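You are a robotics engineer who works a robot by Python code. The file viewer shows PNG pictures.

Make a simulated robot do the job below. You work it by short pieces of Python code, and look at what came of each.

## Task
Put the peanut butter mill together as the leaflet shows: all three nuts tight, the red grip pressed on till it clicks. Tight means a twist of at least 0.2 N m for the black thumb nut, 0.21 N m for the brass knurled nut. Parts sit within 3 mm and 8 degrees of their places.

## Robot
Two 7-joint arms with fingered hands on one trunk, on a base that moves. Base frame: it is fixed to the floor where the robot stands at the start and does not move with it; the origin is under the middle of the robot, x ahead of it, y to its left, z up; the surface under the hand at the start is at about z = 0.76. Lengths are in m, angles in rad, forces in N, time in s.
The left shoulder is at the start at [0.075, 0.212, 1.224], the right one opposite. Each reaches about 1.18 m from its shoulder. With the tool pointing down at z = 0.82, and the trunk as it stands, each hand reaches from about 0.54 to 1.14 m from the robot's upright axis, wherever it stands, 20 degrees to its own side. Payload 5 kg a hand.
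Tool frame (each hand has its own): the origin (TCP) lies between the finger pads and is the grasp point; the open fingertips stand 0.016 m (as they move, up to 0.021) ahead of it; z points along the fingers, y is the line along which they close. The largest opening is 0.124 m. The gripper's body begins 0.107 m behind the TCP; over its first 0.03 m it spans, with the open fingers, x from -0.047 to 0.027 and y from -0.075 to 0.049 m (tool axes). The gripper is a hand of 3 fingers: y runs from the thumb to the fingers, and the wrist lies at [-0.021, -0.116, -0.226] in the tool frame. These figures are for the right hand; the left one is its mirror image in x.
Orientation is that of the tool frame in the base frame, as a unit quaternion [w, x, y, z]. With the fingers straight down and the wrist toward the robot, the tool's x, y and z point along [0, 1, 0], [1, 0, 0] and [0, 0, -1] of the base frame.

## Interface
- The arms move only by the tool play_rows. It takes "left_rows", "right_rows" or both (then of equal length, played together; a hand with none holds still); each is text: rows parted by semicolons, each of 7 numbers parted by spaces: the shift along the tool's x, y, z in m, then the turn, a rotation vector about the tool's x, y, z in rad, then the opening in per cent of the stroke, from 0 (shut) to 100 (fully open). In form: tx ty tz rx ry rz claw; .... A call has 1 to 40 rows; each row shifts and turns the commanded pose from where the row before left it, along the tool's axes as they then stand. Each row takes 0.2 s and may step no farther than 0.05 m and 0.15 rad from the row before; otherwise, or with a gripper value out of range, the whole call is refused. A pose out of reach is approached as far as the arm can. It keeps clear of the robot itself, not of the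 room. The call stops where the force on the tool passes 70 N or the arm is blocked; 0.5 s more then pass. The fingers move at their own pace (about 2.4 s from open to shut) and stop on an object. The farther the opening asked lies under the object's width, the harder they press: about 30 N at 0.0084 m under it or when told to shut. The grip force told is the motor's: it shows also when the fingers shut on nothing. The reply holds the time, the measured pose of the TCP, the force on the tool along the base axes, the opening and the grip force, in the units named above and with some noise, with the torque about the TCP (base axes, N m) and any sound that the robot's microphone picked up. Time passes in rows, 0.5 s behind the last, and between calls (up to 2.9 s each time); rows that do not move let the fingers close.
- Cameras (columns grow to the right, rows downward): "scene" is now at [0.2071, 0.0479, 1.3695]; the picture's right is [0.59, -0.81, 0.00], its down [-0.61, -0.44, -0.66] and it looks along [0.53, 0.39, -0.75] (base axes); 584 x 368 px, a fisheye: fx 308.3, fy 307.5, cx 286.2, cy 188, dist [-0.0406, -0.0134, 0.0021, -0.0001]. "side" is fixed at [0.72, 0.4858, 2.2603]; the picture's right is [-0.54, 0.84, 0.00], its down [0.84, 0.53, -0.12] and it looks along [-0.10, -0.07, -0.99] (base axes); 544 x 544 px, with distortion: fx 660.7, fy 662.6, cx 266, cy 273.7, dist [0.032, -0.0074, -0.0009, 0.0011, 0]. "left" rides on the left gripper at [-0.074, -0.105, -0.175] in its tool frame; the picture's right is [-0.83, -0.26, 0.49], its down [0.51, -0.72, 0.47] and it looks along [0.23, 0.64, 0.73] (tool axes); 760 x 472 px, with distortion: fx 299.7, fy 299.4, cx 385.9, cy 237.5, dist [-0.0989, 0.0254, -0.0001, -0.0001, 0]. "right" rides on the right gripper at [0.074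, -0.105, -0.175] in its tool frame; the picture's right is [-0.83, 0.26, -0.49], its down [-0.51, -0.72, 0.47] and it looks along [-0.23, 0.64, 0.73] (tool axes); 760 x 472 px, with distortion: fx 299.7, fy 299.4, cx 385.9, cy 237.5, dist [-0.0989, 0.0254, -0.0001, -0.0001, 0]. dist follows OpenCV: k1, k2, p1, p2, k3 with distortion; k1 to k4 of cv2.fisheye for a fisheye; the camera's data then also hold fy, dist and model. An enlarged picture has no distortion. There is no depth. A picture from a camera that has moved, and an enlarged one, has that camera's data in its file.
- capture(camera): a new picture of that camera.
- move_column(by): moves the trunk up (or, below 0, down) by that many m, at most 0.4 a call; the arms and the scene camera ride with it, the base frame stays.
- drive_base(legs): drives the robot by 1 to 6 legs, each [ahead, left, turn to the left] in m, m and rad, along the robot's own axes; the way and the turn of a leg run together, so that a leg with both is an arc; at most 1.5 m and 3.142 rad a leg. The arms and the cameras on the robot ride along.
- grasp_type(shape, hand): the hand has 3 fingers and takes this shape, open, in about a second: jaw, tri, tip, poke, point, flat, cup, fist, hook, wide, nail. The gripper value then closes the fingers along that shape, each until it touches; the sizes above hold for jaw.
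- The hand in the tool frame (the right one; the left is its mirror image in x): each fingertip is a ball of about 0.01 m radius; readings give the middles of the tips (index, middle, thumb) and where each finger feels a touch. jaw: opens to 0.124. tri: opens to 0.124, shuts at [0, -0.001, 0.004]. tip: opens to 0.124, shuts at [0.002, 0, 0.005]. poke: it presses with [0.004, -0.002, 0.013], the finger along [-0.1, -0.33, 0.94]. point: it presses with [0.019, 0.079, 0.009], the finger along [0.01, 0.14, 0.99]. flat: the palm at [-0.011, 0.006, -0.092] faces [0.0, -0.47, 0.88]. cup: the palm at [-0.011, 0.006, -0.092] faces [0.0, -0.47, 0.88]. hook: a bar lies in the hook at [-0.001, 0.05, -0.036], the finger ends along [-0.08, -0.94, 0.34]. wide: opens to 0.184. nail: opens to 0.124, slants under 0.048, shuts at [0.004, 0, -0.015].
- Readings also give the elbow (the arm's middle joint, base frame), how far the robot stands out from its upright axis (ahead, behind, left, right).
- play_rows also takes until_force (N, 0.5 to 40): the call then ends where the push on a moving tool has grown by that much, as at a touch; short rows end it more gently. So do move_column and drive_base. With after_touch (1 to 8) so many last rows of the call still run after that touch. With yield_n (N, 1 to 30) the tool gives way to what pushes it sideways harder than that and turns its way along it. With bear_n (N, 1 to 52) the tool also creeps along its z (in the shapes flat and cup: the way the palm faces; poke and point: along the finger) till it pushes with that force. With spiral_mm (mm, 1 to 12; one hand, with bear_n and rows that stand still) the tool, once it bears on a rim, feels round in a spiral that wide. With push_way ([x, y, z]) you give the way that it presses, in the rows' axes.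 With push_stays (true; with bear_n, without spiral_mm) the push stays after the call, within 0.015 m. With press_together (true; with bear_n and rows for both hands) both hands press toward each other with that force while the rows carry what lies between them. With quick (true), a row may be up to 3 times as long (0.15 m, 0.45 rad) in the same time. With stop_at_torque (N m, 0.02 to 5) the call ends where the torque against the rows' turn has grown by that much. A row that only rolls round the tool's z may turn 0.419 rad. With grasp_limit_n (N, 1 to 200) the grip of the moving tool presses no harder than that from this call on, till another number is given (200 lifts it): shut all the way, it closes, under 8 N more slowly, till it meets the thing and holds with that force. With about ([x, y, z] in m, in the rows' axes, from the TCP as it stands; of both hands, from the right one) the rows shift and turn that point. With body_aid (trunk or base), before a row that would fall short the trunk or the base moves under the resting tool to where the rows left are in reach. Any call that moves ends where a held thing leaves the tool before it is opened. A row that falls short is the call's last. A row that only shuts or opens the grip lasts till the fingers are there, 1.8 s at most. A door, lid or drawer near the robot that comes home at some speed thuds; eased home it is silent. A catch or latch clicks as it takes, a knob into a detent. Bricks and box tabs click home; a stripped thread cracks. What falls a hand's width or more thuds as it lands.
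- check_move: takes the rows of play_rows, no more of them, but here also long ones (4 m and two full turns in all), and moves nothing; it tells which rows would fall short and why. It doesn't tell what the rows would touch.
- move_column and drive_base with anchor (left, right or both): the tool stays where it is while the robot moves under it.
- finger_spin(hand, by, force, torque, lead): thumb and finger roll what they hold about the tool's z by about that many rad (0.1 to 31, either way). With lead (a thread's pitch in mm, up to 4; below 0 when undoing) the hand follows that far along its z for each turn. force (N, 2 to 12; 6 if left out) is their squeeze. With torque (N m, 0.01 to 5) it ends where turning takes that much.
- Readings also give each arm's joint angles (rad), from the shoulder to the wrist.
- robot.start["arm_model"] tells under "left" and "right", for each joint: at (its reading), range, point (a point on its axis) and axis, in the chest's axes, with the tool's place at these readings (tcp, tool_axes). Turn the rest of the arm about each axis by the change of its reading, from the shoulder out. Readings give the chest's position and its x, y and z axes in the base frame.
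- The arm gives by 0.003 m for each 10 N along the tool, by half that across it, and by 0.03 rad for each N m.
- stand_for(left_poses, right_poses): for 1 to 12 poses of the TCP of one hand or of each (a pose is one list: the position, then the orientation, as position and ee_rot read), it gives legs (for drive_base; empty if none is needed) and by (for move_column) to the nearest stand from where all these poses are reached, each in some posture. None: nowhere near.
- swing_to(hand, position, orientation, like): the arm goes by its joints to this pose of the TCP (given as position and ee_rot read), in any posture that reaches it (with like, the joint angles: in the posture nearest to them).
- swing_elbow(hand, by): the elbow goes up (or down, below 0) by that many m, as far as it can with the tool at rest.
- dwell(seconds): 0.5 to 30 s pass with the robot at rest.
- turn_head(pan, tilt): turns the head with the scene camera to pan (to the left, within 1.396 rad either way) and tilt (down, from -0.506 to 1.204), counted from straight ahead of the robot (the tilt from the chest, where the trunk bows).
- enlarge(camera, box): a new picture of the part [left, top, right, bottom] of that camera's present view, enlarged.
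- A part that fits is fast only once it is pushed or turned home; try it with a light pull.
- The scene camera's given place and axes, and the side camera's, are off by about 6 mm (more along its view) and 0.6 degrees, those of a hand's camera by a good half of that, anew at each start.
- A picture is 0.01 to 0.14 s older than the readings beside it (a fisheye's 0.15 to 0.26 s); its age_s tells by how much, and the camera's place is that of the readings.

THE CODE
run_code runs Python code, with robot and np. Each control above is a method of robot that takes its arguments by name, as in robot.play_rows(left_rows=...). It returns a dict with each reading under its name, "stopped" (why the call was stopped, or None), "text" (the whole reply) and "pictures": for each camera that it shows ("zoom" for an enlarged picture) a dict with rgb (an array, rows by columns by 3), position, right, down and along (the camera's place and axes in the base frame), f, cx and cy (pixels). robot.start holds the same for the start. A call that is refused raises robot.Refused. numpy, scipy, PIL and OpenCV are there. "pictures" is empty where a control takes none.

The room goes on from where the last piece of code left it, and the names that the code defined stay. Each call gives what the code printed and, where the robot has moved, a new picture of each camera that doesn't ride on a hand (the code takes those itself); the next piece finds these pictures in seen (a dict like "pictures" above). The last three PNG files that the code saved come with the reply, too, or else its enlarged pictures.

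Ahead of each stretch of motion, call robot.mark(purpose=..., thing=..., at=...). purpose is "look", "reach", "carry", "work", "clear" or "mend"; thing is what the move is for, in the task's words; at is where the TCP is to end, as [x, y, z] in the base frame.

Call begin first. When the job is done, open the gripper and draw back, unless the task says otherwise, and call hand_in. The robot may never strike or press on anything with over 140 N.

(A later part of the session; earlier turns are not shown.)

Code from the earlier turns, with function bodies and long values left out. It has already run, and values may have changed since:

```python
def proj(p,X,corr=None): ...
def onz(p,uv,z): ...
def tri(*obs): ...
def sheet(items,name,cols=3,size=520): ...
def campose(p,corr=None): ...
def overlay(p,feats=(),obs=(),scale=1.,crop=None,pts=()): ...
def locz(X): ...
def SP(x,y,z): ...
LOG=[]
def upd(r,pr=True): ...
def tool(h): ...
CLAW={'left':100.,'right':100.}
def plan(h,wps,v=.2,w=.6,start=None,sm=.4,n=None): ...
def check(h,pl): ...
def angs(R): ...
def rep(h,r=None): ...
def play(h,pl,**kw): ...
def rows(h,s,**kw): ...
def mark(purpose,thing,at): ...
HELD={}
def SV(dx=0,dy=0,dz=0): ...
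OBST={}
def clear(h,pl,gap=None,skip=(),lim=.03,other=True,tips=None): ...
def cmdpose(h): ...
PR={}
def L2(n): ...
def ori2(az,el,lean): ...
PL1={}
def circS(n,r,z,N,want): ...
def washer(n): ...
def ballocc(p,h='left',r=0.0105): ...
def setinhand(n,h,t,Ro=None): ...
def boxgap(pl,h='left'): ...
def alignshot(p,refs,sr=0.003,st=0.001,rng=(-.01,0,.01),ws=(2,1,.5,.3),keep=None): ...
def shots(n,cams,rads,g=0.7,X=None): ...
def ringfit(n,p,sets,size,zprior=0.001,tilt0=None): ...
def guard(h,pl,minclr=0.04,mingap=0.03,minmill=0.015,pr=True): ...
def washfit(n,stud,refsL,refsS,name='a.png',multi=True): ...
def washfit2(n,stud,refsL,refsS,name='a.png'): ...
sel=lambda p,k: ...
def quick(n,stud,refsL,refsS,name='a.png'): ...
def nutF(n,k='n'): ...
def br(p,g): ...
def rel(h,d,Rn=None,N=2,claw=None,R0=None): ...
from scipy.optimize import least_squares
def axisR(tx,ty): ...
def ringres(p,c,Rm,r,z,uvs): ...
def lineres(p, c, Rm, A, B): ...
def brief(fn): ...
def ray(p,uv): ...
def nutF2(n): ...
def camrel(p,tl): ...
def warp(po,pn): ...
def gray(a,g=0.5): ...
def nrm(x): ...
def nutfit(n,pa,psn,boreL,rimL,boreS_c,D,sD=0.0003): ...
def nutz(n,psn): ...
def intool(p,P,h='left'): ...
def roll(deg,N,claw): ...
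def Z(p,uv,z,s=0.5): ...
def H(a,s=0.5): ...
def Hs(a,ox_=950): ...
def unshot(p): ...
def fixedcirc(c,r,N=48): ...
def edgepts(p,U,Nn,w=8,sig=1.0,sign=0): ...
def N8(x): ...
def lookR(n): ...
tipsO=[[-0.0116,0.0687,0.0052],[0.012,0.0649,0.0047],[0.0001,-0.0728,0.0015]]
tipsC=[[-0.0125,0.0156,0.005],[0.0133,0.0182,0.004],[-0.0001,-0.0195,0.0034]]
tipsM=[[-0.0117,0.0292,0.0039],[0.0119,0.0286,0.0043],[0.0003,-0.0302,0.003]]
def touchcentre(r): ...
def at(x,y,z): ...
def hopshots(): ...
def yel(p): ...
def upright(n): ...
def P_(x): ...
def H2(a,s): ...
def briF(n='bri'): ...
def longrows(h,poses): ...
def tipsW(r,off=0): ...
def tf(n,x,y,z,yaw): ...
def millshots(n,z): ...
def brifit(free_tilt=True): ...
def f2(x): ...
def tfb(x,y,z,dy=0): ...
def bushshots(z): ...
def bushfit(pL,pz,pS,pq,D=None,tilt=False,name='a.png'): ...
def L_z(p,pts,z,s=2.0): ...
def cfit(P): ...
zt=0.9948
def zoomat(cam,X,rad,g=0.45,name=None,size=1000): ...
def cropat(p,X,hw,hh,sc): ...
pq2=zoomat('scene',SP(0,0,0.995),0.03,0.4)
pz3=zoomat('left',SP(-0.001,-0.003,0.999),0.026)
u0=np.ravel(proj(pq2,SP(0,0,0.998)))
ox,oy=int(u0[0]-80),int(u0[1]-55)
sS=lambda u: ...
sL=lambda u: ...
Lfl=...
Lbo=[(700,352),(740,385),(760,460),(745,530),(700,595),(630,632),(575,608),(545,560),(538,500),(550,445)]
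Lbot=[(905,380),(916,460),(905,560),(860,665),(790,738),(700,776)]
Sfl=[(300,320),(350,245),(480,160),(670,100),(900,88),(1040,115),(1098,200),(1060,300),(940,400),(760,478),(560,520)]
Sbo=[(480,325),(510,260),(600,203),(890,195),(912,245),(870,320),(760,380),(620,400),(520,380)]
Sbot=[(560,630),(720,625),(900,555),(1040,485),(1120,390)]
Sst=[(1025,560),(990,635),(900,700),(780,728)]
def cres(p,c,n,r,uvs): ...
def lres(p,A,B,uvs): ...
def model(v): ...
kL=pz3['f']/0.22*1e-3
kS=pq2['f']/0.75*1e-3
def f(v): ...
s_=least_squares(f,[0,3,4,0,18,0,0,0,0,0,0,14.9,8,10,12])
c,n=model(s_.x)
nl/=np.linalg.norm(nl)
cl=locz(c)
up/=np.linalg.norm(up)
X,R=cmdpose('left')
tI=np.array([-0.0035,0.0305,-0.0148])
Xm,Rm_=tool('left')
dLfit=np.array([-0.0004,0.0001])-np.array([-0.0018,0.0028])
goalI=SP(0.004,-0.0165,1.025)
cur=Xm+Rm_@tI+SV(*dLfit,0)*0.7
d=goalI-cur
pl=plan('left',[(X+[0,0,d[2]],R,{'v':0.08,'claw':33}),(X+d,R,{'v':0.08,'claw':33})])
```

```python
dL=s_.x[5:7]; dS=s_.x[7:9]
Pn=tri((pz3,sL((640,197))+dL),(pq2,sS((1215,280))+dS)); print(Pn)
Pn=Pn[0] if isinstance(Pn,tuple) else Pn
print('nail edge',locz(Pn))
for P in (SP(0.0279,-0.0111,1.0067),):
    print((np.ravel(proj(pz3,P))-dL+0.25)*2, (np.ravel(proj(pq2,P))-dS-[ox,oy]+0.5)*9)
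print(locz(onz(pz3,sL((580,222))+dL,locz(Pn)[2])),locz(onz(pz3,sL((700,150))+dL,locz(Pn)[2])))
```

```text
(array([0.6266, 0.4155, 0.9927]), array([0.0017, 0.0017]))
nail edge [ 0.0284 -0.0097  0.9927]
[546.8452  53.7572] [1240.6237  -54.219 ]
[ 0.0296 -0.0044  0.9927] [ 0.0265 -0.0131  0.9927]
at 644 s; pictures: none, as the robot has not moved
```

```python
rw=rel('left',np.array([0,0,d[2]-0.004]),None,1,33)+rel('left',np.array([d[0]*0.3,d[1]*0.6,0.004]),None,1,33)+rel('left',np.array([d[0]*0.7,d[1]*0.4,0]),None,2,33)+['0 0 0 0 0 0 33']*2
r=rows('left',';'.join(rw),until_force=3)
pq2=zoomat('scene',SP(0,0,0.995),0.03,0.4); pz3=zoomat('left',SP(-0.001,-0.003,1.003),0.032)
cropat(pq2,SP(0,0,1.005),120,90,5).save('a.png')
overlay(pz3,[],scale=1.6).save('b.png')
```

```text
left t 646.4 at [-0.0234 -0.0009  1.0096] ang [-20.16  -0.45   2.62] F [-0.3 -0.4 -0.4] T [-0.02 -0.    0.  ] gap 0.0414 grip 0.1
   tips [[-0.0027, 0.0313, -0.0138], [0.013, -0.005, -0.0572], [-0.0028, -0.0307, -0.0155]] q [1.438, 1.11, -0.766, 1.936, 1.002, -1.297, 0.599] elb [-0.41  0.39  1.11] clr [0.093 0.519 0.32 ]
   ! left_mean force: [-0.11, 0.0, 0.18]
   ! right_mean force: [0.09, -0.02, -0.39]
   ! left joints allow a turn about the tool's z of: [3.491, -2.443]
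   ! stops so far: 1
at 646 s; pictures: scene, side, a.png, b.png
```

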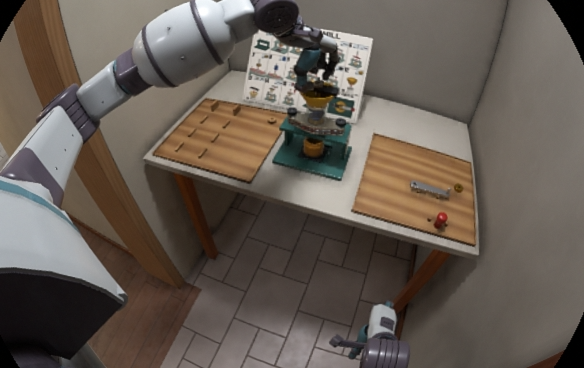

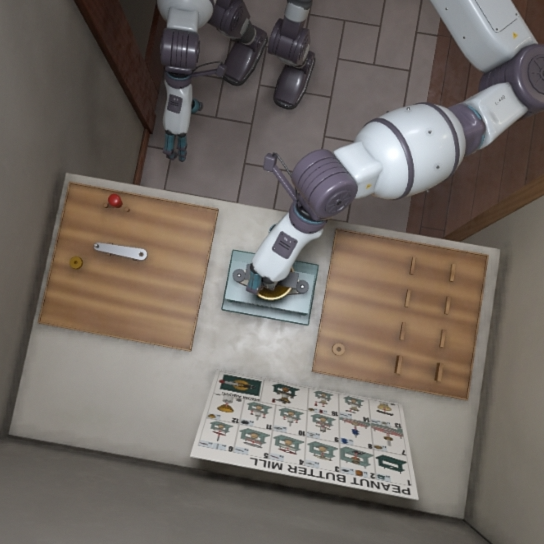

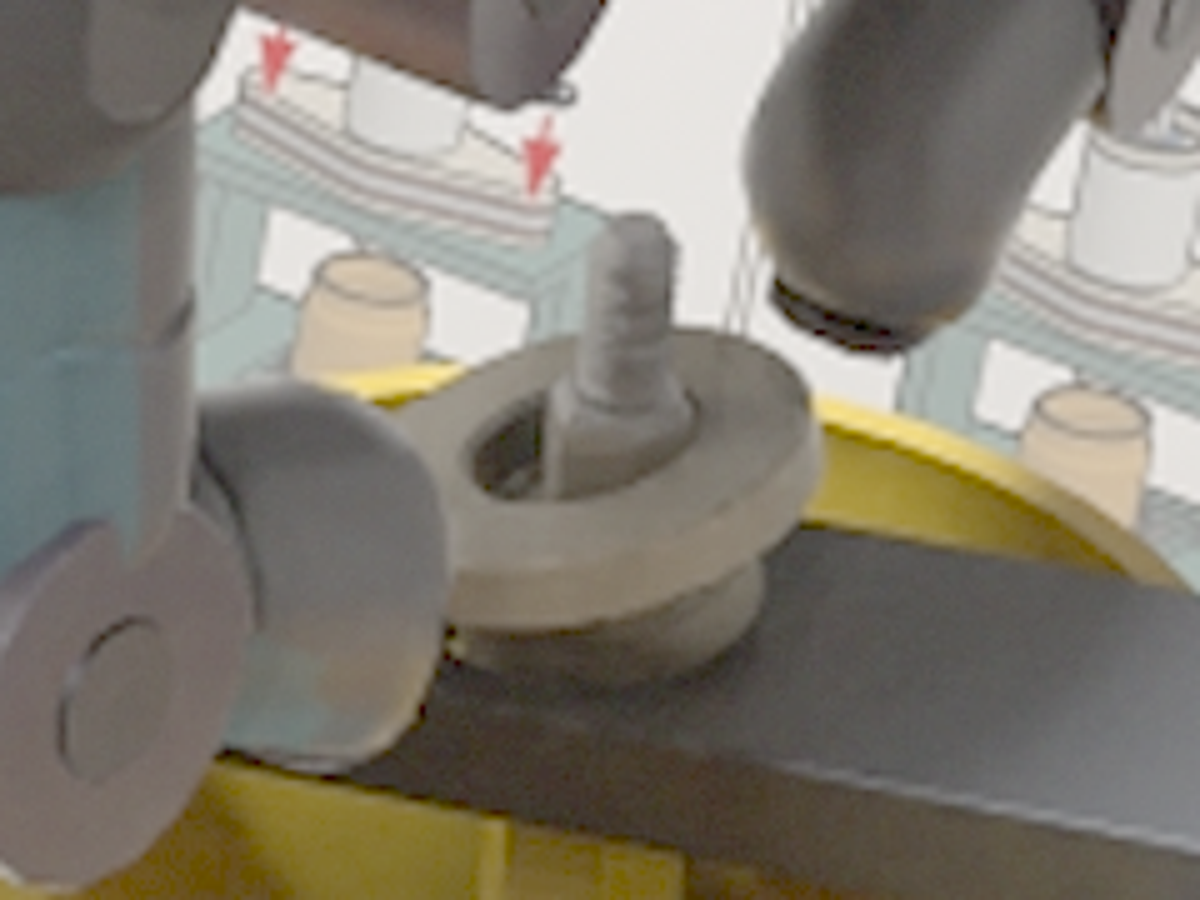

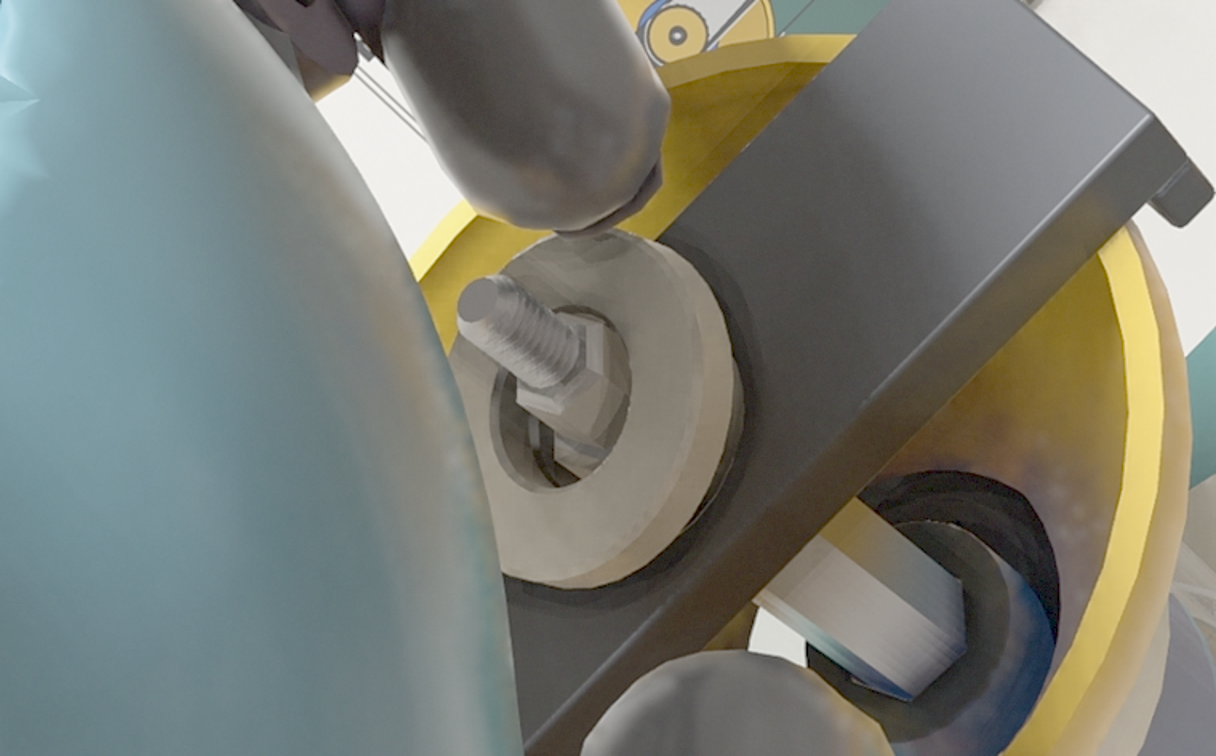

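```python
mark('mend','bush',SP(-0.0255,0.001,0.998))
rw=rel('left',SV(-0.002,0.0018,-0.002),None,1,33)+rel('left',SV(0,0.0005,-0.009),None,5,33)+['0 0 0 0 0 0 33']*2
r=rows('left',';'.join(rw),until_force=4)
pq2=zoomat('scene',SP(0,0,0.995),0.03,0.4); pz3=zoomat('left',SP(-0.001,-0.003,1.003),0.032)
cropat(pq2,SP(0,0,1.005),120,90,5).save('a.png')
overlay(pz3,[],scale=1.6).save('b.png')
```

```text
left t 648.2 at [-0.025   0.0028  0.9953] ang [-20.18  -0.44   2.57] F [ 0.2 -0.4  0.2] T [-0.02  0.02  0.  ] gap 0.0414 grip 0.0
   tips [[-0.0027, 0.0313, -0.0138], [0.013, -0.005, -0.0572], [-0.0028, -0.0307, -0.0155]] q [1.414, 1.117, -0.768, 1.943, 0.991, -1.276, 0.604] elb [-0.41  0.39  1.1 ] clr [0.093 0.52  0.314]
   ! left_mean force: [0.57, -0.18, 0.14]
   ! right_mean force: [0.01, -0.14, 0.46]
   ! left joints allow a turn about the tool's z of: [3.491, -2.269]
   ! stops so far: 1
at 648 s; pictures: scene, side, a.png, b.png
```

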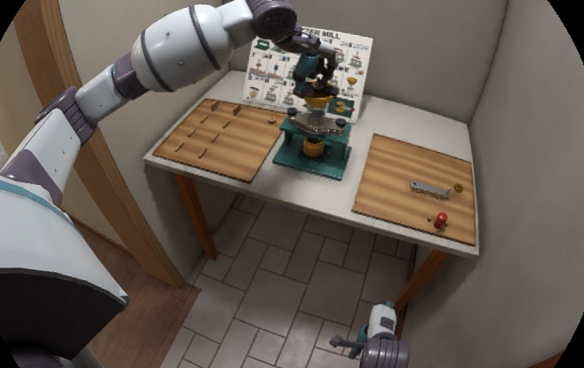

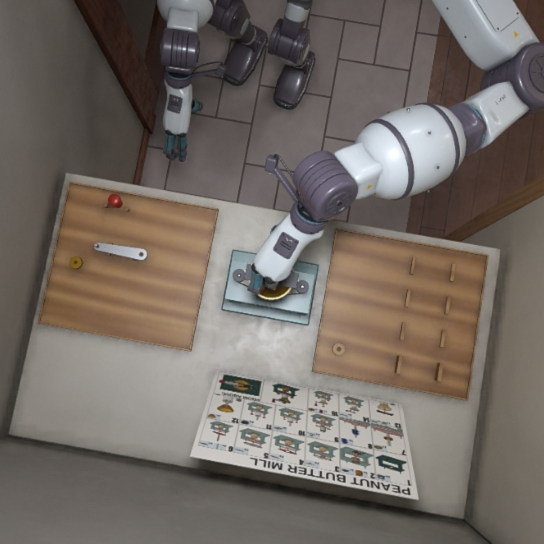

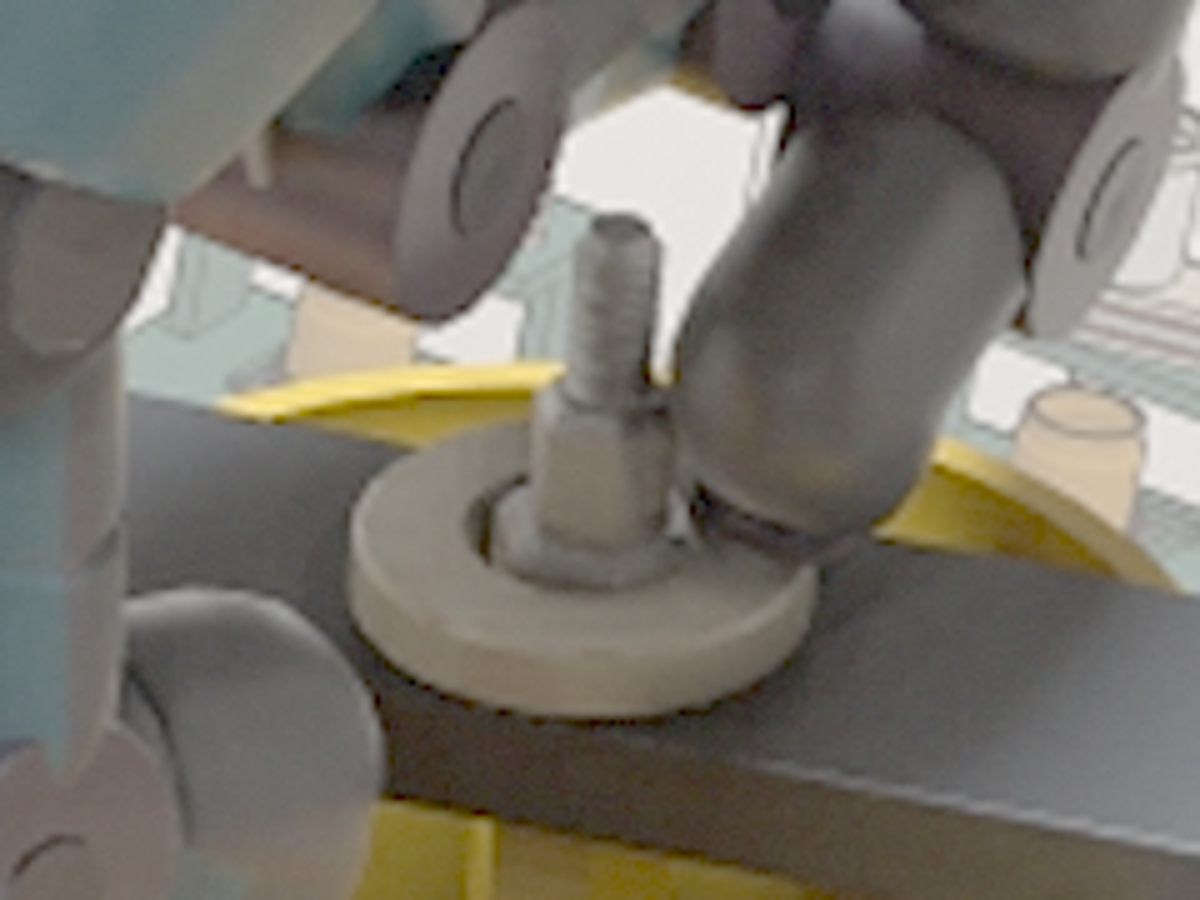

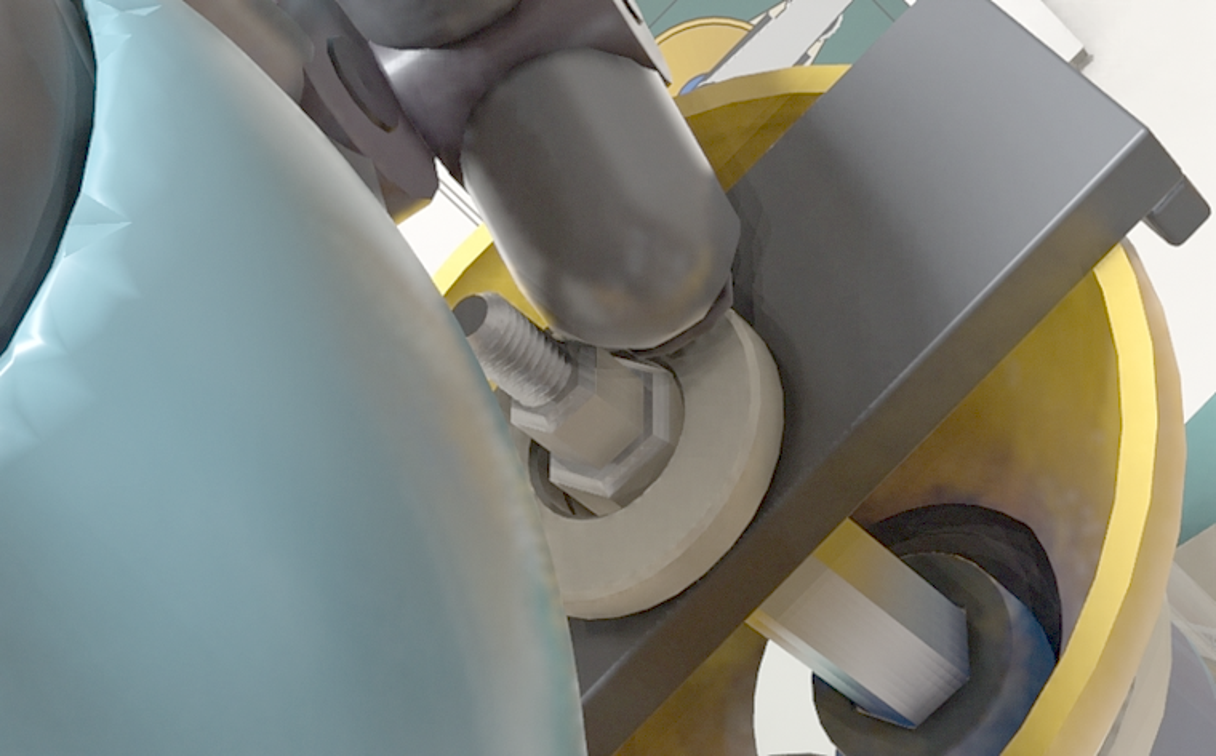

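```python
pcS=unshot(shots('bush',('side',),(0.07,),0.8,X=SP(-0.021,-0.348,0.785))[0])
pcC=unshot(shots('bush',('scene',),(0.075,),0.8,X=SP(-0.021,-0.348,0.785))[0])
sheet([overlay(pcS,[]),overlay(pcC,[])],'a.png',2,950)
sheet([overlay(br(P_(PR['crank']),0.7),[]),overlay(br(P_(PR['grip']),0.7),[])],'b.png',1,1400)
print(PR.keys(),PL1.keys())
print([ (k,v) for k,v in (OBST.items() if isinstance(OBST,dict) else enumerate(OBST))])
```

```text
dict_keys(['burr', 'aug', 'hop', 'hs', 'nutA', 'nutB', 'washA', 'washB', 'bush', 'bnut', 'bridge', 'crank', 'grip']) dict_keys(['bridge', 'bush', 'nutB', 'nutA', 'washA', 'bnut', 'crank'])
[('deck', ('b', array([-0.034 , -0.09  ,  0.8572]), array([0.05  , 0.09  , 0.8662]))), ('legL', ('b', array([0.   , 0.076, 0.77 ]), array([0.05  , 0.09  , 0.8662]))), ('legR', ('b', array([ 0.  , -0.09,  0.77]), array([ 0.05  , -0.076 ,  0.8662]))), ('base', ('b', array([-0.07, -0.1 ,  0.76]), array([0.07 , 0.1  , 0.774]))), ('studL', ('c', array([0.   , 0.066]), 0.003, np.float64(0.8662056647279589), np.float64(0.9062056647279589))), ('studR', ('c', array([ 0.   , -0.066]), 0.003, np.float64(0.8662056647279589), np.float64(0.9062056647279589))), ('shaft', ('c', array([0, 0]), 0.007, 0.885, 1.0216)), ('leaflet', ('leaf',)), ('wallL', ('b', array([-0.31 ,  0.512,  0.   ]), array([1, 1, 3]))), ('wallR', ('b', array([-2, -1,  0]), array([ 1.   , -0.518,  3.   ]))), ('table', ('b', array([-0.18, -0.52,  0.72]), array([0.43 , 0.52 , 0.766]))), ('jar', ('c', array([0, 0]), 0.0275, 0.77, 0.828)), ('stack', ('b', array([-0.029, -0.078,  0.867]), array([0.029 , 0.078 , 0.8905]))), ('burr', ('c', array([0, 0]), 0.0205, 0.885, 0.8988)), ('aug', ('c', array([0, 0]), 0.0205, 0.885, 0.9445)), ('tube', ('c', array([0, 0]), 0.027, 0.885, 0.9485)), ('crank', ('b', array([-0.034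, -0.408,  0.765]), array([-0.007, -0.285,  0.784]))), ('pin', ('c', array([-0.021 , -0.3975]), 0.004, 0.78, 0.805)), ('red', ('c', array([-0.127, -0.377]), 0.014, 0.765, 0.818)), ('bnut', ('c', array([ 0.0234, -0.4414]), 0.014, 0.765, 0.781)), ('nutAon', ('c', array([0.0002, 0.066 ]), 0.014, 0.893, 0.9082)), ('nutBon', ('c', array([-0.0001, -0.0662]), 0.014, 0.893, 0.9082)), ('hopOn', ('c', array([-0.0003,  0.0006]), 0.045, 0.975, 0.9866)), ('hopOn2', ('c', array([-0.0003,  0.0006]), 0.036, 0.948, 0.975)), ('briOn', ('b', array([-0.015, -0.051,  0.981]), array([0.015, 0.051, 0.995])))]
at 648 s; pictures: a.png, b.png
```

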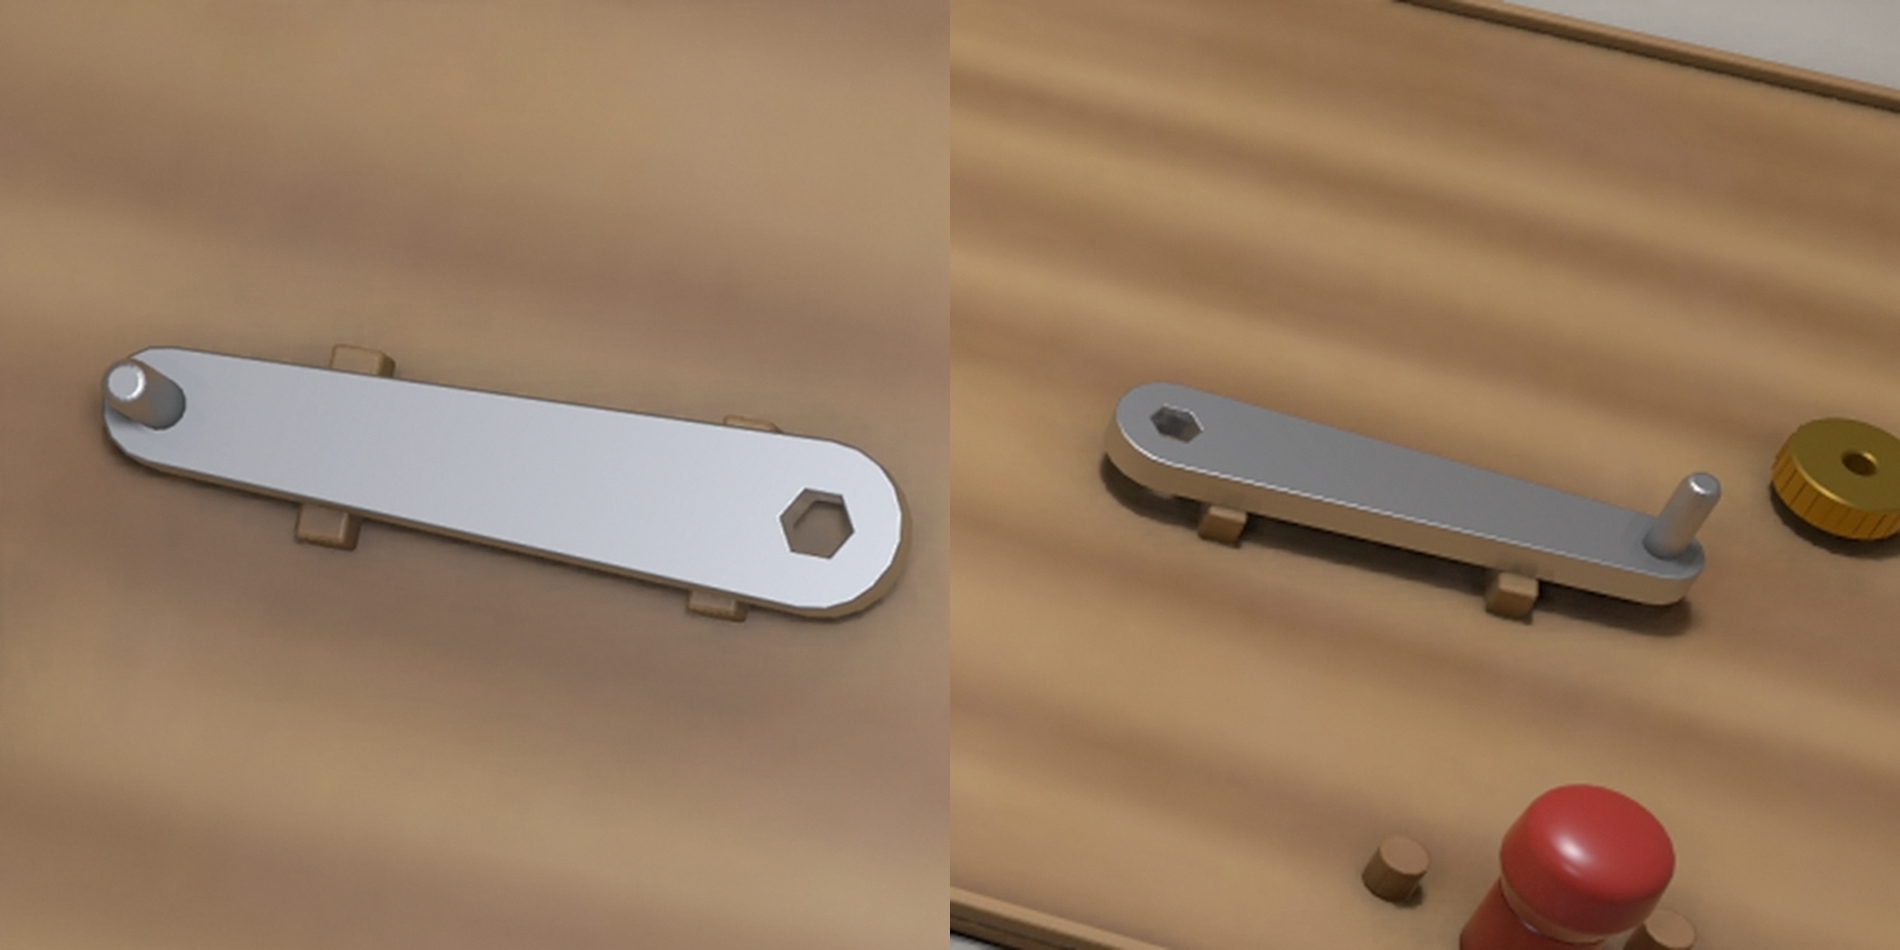

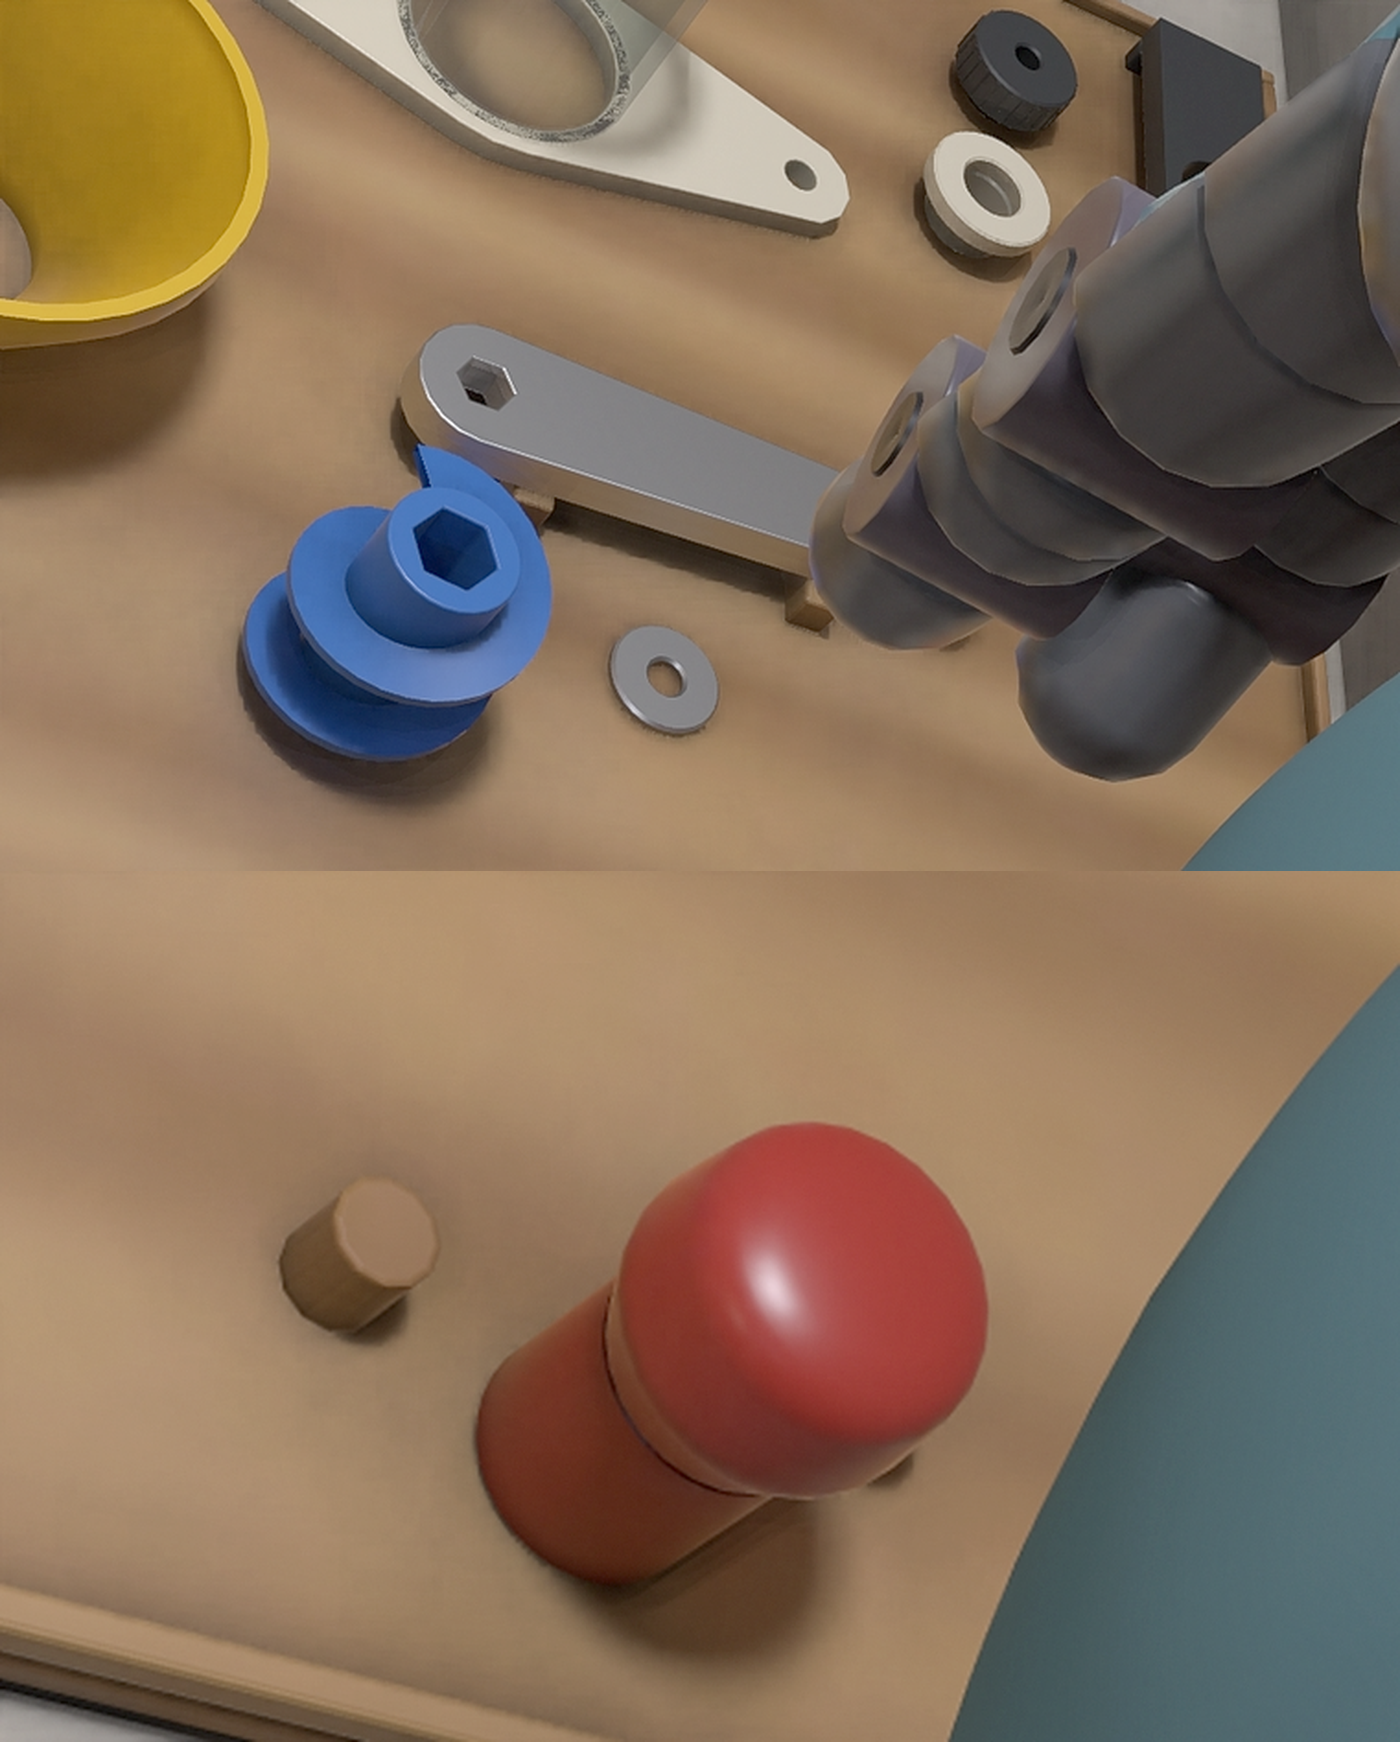

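```python
def dsp(p,u,size=950,off=0):
    k=p['rgb'].shape[1]/size; return (np.array([u[0]-off,u[1]],float)+0.5)*k-0.5
hS=[dsp(pcS,u) for u in [(807,488),(843,493),(854,528),(828,558),(792,554),(779,519)]]
hC=[dsp(pcC,u,950,950) for u in [(1150,417),(1168,405),(1194,410),(1203,430),(1186,442),(1159,437)]]
pRc=P_(PR['crank'])
hR=[dsp(pRc,u,1400) for u in [(455,372),(472,355),(505,363),(518,394),(499,411),(467,402)]]
P,e=tri((pcS,np.mean(hS,0)),(pcC,np.mean(hC,0))); print('hex S+C',locz(P),e)
P,e=tri((pcS,np.mean(hS,0)),(pcC,np.mean(hC,0)),(pRc,np.mean(hR,0))); print('hex 3',locz(P),e)
P2,e=tri((pcS,dsp(pcS,(125,382))),(pcC,dsp(pcC,(1704,485),950,950))); print('pin top',locz(P2),e)
for z in (0.782,0.784):
    Hh=np.array([locz(onz(pcS,u,z)) for u in hS]); c=Hh.mean(0); print(z,c,np.linalg.norm(Hh-c,axis=1),np.degrees(np.arctan2(*(Hh-c)[:,1::-1].T)))
z=0.783
for u in [(160,347),(830,440),(150,462),(800,607),(901,525),(157,402),(102,400),(333,346),(385,352),(297,535),(350,543),(727,417),(690,608),(742,616)]:
    print(u,locz(onz(pcS,dsp(pcS,u),z)))
# thickness from the scene camera
for a,b in (((1300,497),(1297,524)),((1600,564),(1594,591))):
    A=onz(pcC,dsp(pcC,a,950,950),z); ua=dsp(pcC,b,950,950)
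    for t in (0.006,0.007,0.008,0.009): print(locz(A),t,np.ravel(proj(pcC,A-[0,0,t]))-ua)
```

```text
hex S+C [-0.0207 -0.2992  0.7838] [0.0002 0.0002]
hex 3 [-0.0208 -0.2992  0.7833] [0.0001 0.0005 0.0005]
pin top [-0.021  -0.3993  0.804 ] [0. 0.]
0.782 [-0.0209 -0.2994  0.782 ] [0.0056 0.0059 0.0056 0.0055 0.0059 0.0058] [-152.7539  150.7775   92.8871   28.5109  -28.1421  -86.3403]
0.784 [-0.0206 -0.2989  0.784 ] [0.0056 0.0059 0.0056 0.0055 0.0059 0.0057] [-152.7539  150.7775   92.8871   28.5109  -28.1421  -86.3403]
(160, 347) [-0.0295 -0.4013  0.783 ]
(830, 440) [-0.0334 -0.2998  0.783 ]
(150, 462) [-0.0122 -0.3992  0.783 ]
(800, 607) [-0.0079 -0.2992  0.783 ]
(901, 525) [-0.0227 -0.2868  0.783 ]
(157, 402) [-0.0213 -0.4     0.783 ]
(102, 400) [-0.0201 -0.4082  0.783 ]
(333, 346) [-0.0342 -0.3758  0.783 ]
(385, 352) [-0.0347 -0.368   0.783 ]
(297, 535) [-0.0053 -0.3753  0.783 ]
(350, 543) [-0.0055 -0.3672  0.783 ]
(727, 417) [-0.0341 -0.3156  0.783 ]
(690, 608) [-0.0049 -0.3153  0.783 ]
(742, 616) [-0.0051 -0.3074  0.783 ]
[-0.0327 -0.3263  0.783 ] 0.006 [-4.2142 -5.5554]
[-0.0327 -0.3263  0.783 ] 0.007 [-5.2171 -3.7275]
[-0.0327 -0.3263  0.783 ] 0.008 [-6.218  -1.9031]
[-0.0327 -0.3263  0.783 ] 0.009 [-7.217  -0.0822]
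[-0.03   -0.3873  0.783 ] 0.006 [-3.5641 -5.6142]
[-0.03   -0.3873  0.783 ] 0.007 [-4.7646 -3.7962]
[-0.03   -0.3873  0.783 ] 0.008 [-5.9626 -1.9818]
[-0.03   -0.3873  0.783 ] 0.009 [-7.1583 -0.1709]
at 648 s; pictures: none, as the robot has not moved
```

```python
print(tipsO,tipsM,tipsC,sep='\n')
for e in LOG:
    if isinstance(e,dict) and e.get('left_shape')=='tri' and e['t']>560: print(e['t'],e['left_finger_gap'],e['left_grasp_force'],e['left_fingertips'],e.get('left_touch'))
brief(plan); brief(guard); brief(clear); brief(play)
```

```text
[[-0.0116, 0.0687, 0.0052], [0.012, 0.0649, 0.0047], [0.0001, -0.0728, 0.0015]]
[[-0.0117, 0.0292, 0.0039], [0.0119, 0.0286, 0.0043], [0.0003, -0.0302, 0.003]]
[[-0.0125, 0.0156, 0.005], [0.0133, 0.0182, 0.004], [-0.0001, -0.0195, 0.0034]]
560.9 0.0203 15.2 [[-0.0121, 0.0188, 0.0049], [0.013, 0.0226, 0.0051], [-0.0006, -0.0165, 0.0033]] [[-0.0066, 0.014, 0.0046], [0.0088, 0.0156, 0.0052], [-0.0003, -0.0088, 0.0023]]
565.0 0.02 22.3 [[-0.0134, 0.0178, 0.0045], [0.0134, 0.0215, 0.004], [-0.0017, -0.0177, 0.0025]] [[-0.0073, 0.0134, 0.0042], [0.0092, 0.0154, 0.0046], [0.0002, -0.0089, 0.0026]]
566.8 0.0433 0.0 [[-0.0122, 0.0312, 0.0051], [0.0121, 0.0317, 0.0048], [0.0008, -0.0319, 0.0034]] None
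570.0 0.1174 0.0 [[-0.0118, 0.0693, 0.0046], [0.0121, 0.0711, 0.0054], [-0.0005, -0.0716, 0.002]] None
575.9 0.0897 8.5 [[-0.0119, 0.0618, 0.0063], [0.0129, 0.0537, 0.0045], [-0.0013, -0.0491, 0.0036]] [None, [0.0112, 0.0454, 0.0048], [0.0001, -0.0401, 0.0023]]
576.6 0.088 14.0 [[-0.0125, 0.058, 0.008], [0.012, 0.0537, 0.0055], [-0.0009, -0.0467, 0.0045]] [None, [0.0119, 0.0471, 0.0037], [-0.0002, -0.0386, 0.0035]]
577.6 0.0873 13.5 [[-0.0125, 0.058, 0.008], [0.012, 0.0537, 0.0055], [-0.0009, -0.0467, 0.0045]] [None, [0.0117, 0.0463, 0.0043], [0.0003, -0.0394, 0.0028]]
581.9 0.0889 14.2 [[-0.0125, 0.058, 0.008], [0.012, 0.0537, 0.0055], [-0.0005, -0.0473, 0.0043]] [None, [0.0126, 0.0466, 0.0043], [0.0008, -0.0389, 0.0035]]
582.4 0.0889 14.1 [[-0.0125, 0.058, 0.008], [0.012, 0.0537, 0.0055], [-0.0005, -0.0473, 0.0043]] [None, [0.0114, 0.0468, 0.0038], [0.0005, -0.0388, 0.0035]]
584.8 0.0889 13.6 [[-0.0125, 0.058, 0.008], [0.012, 0.0537, 0.0055], [-0.0005, -0.0473, 0.0043]] [None, [0.0122, 0.047, 0.0043], [0.0006, -0.0391, 0.0024]]
586.4 0.1163 0.2 [[-0.0121, 0.0695, 0.0054], [0.0119, 0.0666, 0.0048], [-0.0004, -0.0679, 0.0043]] None
589.0 0.1229 0.0 [[-0.0124, 0.0706, 0.004], [0.0127, 0.0713, 0.0052], [0.0003, -0.0722, 0.0023]] None
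plan (h, wps, v=0.2, w=0.6, start=None, sm=0.4, n=None) . start COPY TO_BOOL to L1 POP_TOP tool + NULL h . UNPACK_SEQ x, R x BUILD_LIST xs Rot from_matrix + NULL|self R . as_quat + NULL|self . BUILD_LIST qs CLAW h BINARY_SUB BUILD_LIST cl CLAW h BINARY_SUB c, x R R0_, x0 0.02 dt wps GET_ITER EXTENDED_A to L11 wp wp 0 BINARY_SUB to L3 np array + NULL|self wp 0 BINARY_SUB float . to L4 x X len + NULL wp . 1 bool(>) to L5 wp 1 BINARY_SUB to L5 wp 1 BINARY_SUB to L6 R Q len + NULL wp . 2 bool(>) to L7 wp 2 BINARY_SUB to L8 BUILD_MAP o o get + NULL|self 'claw' c . c rv + NULL R T Q @ . d max + NULL np linalg norm + NULL|self X x - . o get + NULL|self 'v' v . / np linalg norm + NULL|self d . o get + NULL|self 'w' w . / o get + NULL|self 't' dt . . T int + NULL np ceil + NULL|self T dt / . . N np arange + NULL|self 1 N 1 + . N / GET_ITER to L10 s xs append + NULL|self x X x - s * + . POP_TOP Rot from_matrix + NULL|self R Rv + NULL d s * . @ . as_qua
guard (h, pl, minclr=0.04, mingap=0.03, minmill=0.015, pr=True) ch o qo . chest + NULL STATE . ch np array + NULL|self STATE h '_joint angles' + BINARY_SUB . q, h 'right' bool(==) to L1 'left' to L2 'right' o np array + NULL|self STATE o '_joint angles' + BINARY_SUB . qo BUILD_LIST cl BUILD_LIST mg BUILD_LIST er BUILD_LIST gp BUILD_LIST ml pl 1 BINARY_SUB GET_ITER to L6 UNPACK_SEQ Xi, Qi c ik + NULL h, Xi Qi, q ch 10 ('it',) CALL_KW UNPACK_SEQ q, e m_ pts cl append + NULL|self wallclear + NULL armpts + NULL pts . CALL_FUNCT . POP_TOP mg append + NULL|self m_ . POP_TOP er append + NULL|self e . POP_TOP caps + NULL h, q ch . 0 BINARY_SUB cp gp append + NULL|self min + NULL ch o qo BUILD_TUPL <code object <genexpr> at 0x7efdaf39ead0, file "code233", line 7> MAKE_FUNCT closure cp 1 None BINARY_SLI GET_ITER . . . POP_TOP cp 1 BINARY_SUB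 pts 5 BINARY_SUB Xi, Qi np array + NULL|self 0.02 h 'left' bool(==) to L4 1 to L5 -1 * -0.075 -0.17 BUILD_LIST . @ + 0.0
clear (h, pl, gap=None, skip=(), lim=0.03, other=True, tips=None) lim . BUILD_MAP out isinstance + NULL pl tuple . TO_BOOL to L1 pl 1 BINARY_SUB to L2 pl poses np array + NULL|self STATE h '_joint angles' + BINARY_SUB . q chest + NULL STATE . ch h 'right' bool(==) to L3 'left' to L4 'right' oh, other TO_BOOL to L5 np vstack + NULL|self hand_spheres + NULL oh . . to L6 None OS enumerate + NULL poses . GET_ITER EXTENDED_A to L19 UNPACK_SEQ i UNPACK_SEQ X, Q c local_spheres + NULL h, gap to L8 c 0.00124 * to L9 gap tips . L X L None None BUILD_SLIC None 3 BUILD_SLIC BUILD_TUPL BINARY_SUB Q T @ + P_ L None None BUILD_SLIC 3 BUILD_TUPL BINARY_SUB r ik + NULL h, X Q, q ch, i TO_BOOL to L10 10 to L11 60 ('it',) CALL_KW UNPACK_SEQ q e m_ pts armpts + NULL pts . UNPACK_SEQ A ra np vstack + NULL|self P_ A BUILD_LIST . P_ np r_ r ra BUILD_TUPL BINARY_SUB r locz + NULL P_ . l OBST items + NULL|self . GET_ITER k o SWAP BUILD_MAP SWAP GET_ITER to L14 UNPACK_SEQ k o 
play (h, pl, **kw) . upd + NULL robot play_rows . () BUILD_MAP h '_rows' + torows + NULL pl . BUILD_MAP DICT_MERGE kw DICT_MERGE CALL_FUNCT False . r, pl 1 BINARY_SUB -1 BINARY_SUB 2 BINARY_SUB CLAW h STORE_SUBS rep + NULL h, r . POP_TOP r RETURN_VAL
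at 648 s; pictures: none, as the robot has not moved
```

```python
X,R=cmdpose('left')
CRK=np.array([-0.0207,-0.2992,0.7835]); yC=-90.2
Rg=ori2(-0.2,1.5,0)
print(angs(Rg))
gC=np.array([-0.0209,-0.3412,0.7792])   # middle of the tips at the grip
midT=np.array([0.0,0.0008,0.0040])
Xg=SP(*gC)-Rg@midT
Xh=Xg+[0,0,0.065]
wps=[(X+SV(0,-0.003,0.022),R,{'v':0.1,'claw':33}),(SP(-0.025,-0.09,1.035),None,{'v':0.25,'claw':60}),(SP(-0.021,-0.28,0.95),Rg,{'v':0.3,'claw':100}),(Xh,Rg,{'v':0.25,'claw':100})]
pl=plan('left',wps,start=(X,R))
guard('left',pl); print(clear('left',pl)); print(check('left',pl))
pl2=plan('left',wps+[(Xg,Rg,{'v':0.08,'claw':38})],start=(X,R)); guard('left',pl2); print(clear('left',pl2))
```

```text
[-0.2  0.   1.5]
guard: rows 11 clr [0.092 0.139 0.172] armgap 0.260 mill 0.125(row 1) margin 0.35(j6) err 0.0000 q [ 1.5   0.4  -1.09  1.6   0.41 -1.57  1.21]
clear: shaft -7.5 mm (row 1), hopOn 19.0 mm (row 1), briOn 10.6 mm (row 1)
None
sim rows 11 q [ 1.5   0.4  -1.09  1.6   0.41 -1.57  1.21] minmargin [1.4  0.81 1.47 0.57 1.86 0.35 1.79] elb [-0.3   0.09  0.99] clr [0.092 0.139 0.172]
every row is in reach
left fingertips at the last pose, as now bent (base frame): [[0.741, 0.101, 0.863], [0.701, 0.101, 0.905], [0.684, 0.077, 0.863]]
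None
guard: rows 15 clr [0.092 0.139 0.131] armgap 0.228 mill 0.125(row 1) margin 0.35(j6) err 0.0000 q [ 1.44  0.4  -1.13  1.55  0.35 -1.47  1.23]
clear: shaft -7.5 mm (row 1), table 19.8 mm (row 15), crank 10.6 mm (row 15), hopOn 19.1 mm (row 1), briOn 10.7 mm (row 1)
None
at 648 s; pictures: scene, side
```

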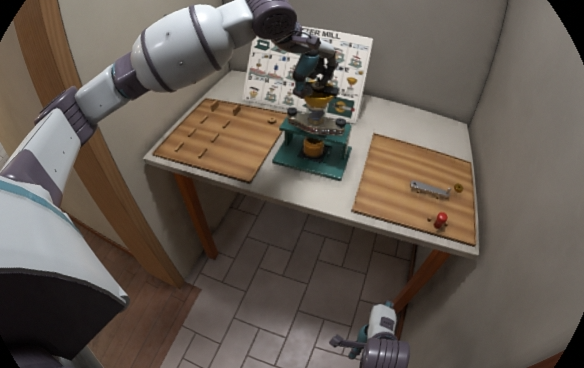

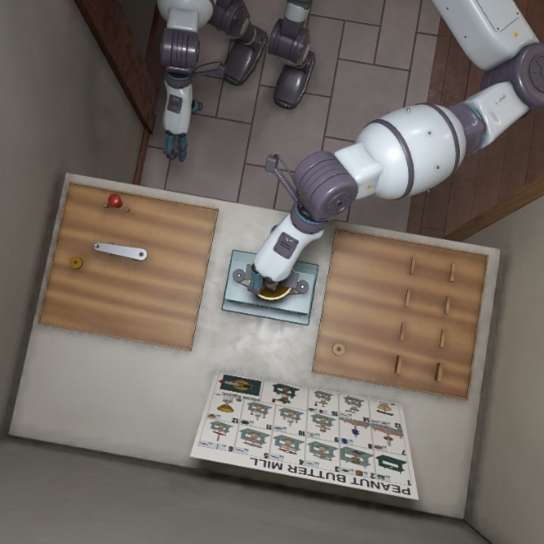

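```python
print([locz(a[0]) for a in pl[1][:4]])
mark('reach','crank',Xg)
r=play('left',pl)
r=robot.grasp_type(shape='tri',hand='left'); upd(r,False); CLAW['left']=100; rep('left',r)
pMS=unshot(shots('bush',('side',),(0.025,),0.7,X=SP(0,0,1.005))[0])
pMC=unshot(shots('bush',('scene',),(0.03,),0.5,X=SP(0,0,1.0))[0])
pKL=unshot(shots('bush',('left',),(0.075,),0.7,X=SP(-0.021,-0.35,0.785))[0])
sheet([cropat(pMS,SP(0,0,1.005),130,130,3.6),cropat(pMC,SP(0,0,1.0),130,130,3.6)],'a.png',2,936)
overlay(pKL,[],scale=2).save('b.png')
print(pMS['f'],pMS['rgb'].shape)
```

```text
[array([-0.0249,  0.0014,  1.0025]), array([-0.0249, -0.0082,  1.0147]), array([-0.025 , -0.0398,  1.0261]), array([-0.0248, -0.0875,  1.0275])]
Traceback (most recent call last):
  File "code371", line 3, in <module>
    r=play('left',pl)
Refused: row 5 steps farther than a row can; nothing moved
at 648 s; pictures: scene, side
```

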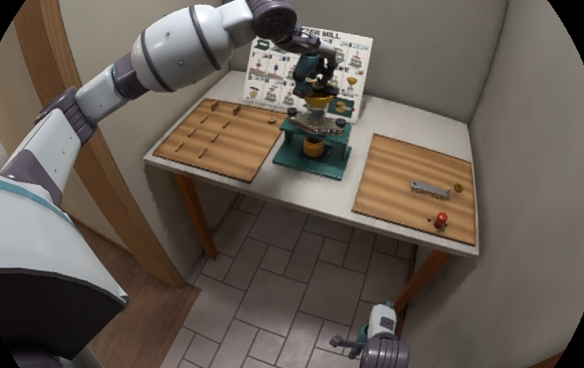

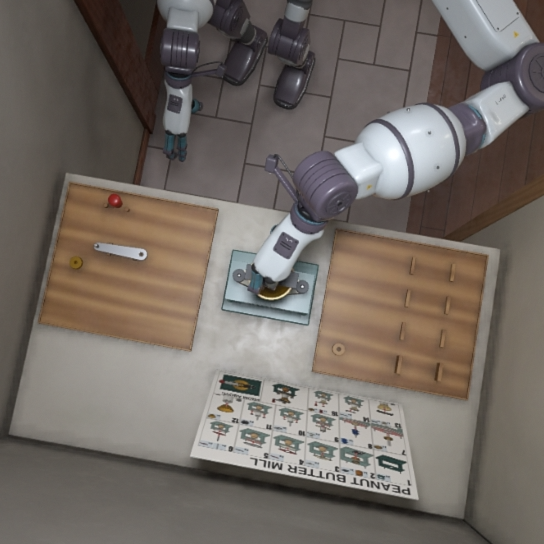

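```python
wps=[(X+SV(0,-0.003,0.022),R,{'v':0.1,'claw':33}),(SP(-0.025,-0.09,1.035),None,{'v':0.2,'claw':60}),(SP(-0.021,-0.28,0.95),Rg,{'v':0.23,'claw':100}),(Xh,Rg,{'v':0.22,'claw':100})]
pl=plan('left',wps,start=(X,R)); guard('left',pl)
r=play('left',pl)
r=robot.grasp_type(shape='tri',hand='left'); upd(r,False); CLAW['left']=100; rep('left',r)
pMS=unshot(shots('bush',('side',),(0.025,),0.7,X=SP(0,0,1.005))[0])
pMC=unshot(shots('bush',('scene',),(0.03,),0.5,X=SP(0,0,1.0))[0])
pKL=unshot(shots('bush',('left',),(0.075,),0.7,X=SP(-0.021,-0.35,0.785))[0])
sheet([cropat(pMS,SP(0,0,1.005),130,130,3.6),cropat(pMC,SP(0,0,1.0),130,130,3.6)],'a.png',2,936)
overlay(pKL,[],scale=2).save('b.png')
print(pMS['f'],pMS['rgb'].shape)
```

```text
guard: rows 13 clr [0.092 0.139 0.173] armgap 0.260 mill 0.125(row 1) margin 0.35(j6) err 0.0000 q [ 1.5   0.4  -1.09  1.6   0.41 -1.56  1.21]
left t 651.3 at [-0.022  -0.3394  0.8469] ang [-0.18  0.07  1.77] F [-0.3 -0.5  1. ] T [-0.01  0.01  0.02] gap 0.1123 grip 0.0
   tips [[-0.0014, 0.0714, 0.003], [0.013, -0.005, -0.0572], [0.0003, -0.0721, 0.0017]] q [1.501, 0.407, -1.096, 1.606, 0.405, -1.562, 1.213] elb [-0.3   0.09  0.99] clr [0.362 0.14  0.172]
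   ! left joints allow a turn about the tool's z of: [3.84, -1.92]
   ! stops so far: 1
left t 652.4 at [-0.0219 -0.3393  0.847 ] ang [-0.2   0.1   1.77] F [-0.1  0.  -0.4] T [ 0.02  0.01 -0.01] gap 0.1194 grip 0.1
   tips [[-0.0118, 0.0676, 0.0049], [0.0127, 0.0639, 0.005], [-0.0004, -0.0726, 0.0024]] q [1.499, 0.407, -1.096, 1.607, 0.405, -1.562, 1.213] elb [-0.3   0.09  0.99] clr [0.362 0.14  0.171]
   ! stops so far: 1
10347.4 (544, 544, 3)
at 652 s; pictures: scene, side, a.png, b.png
```

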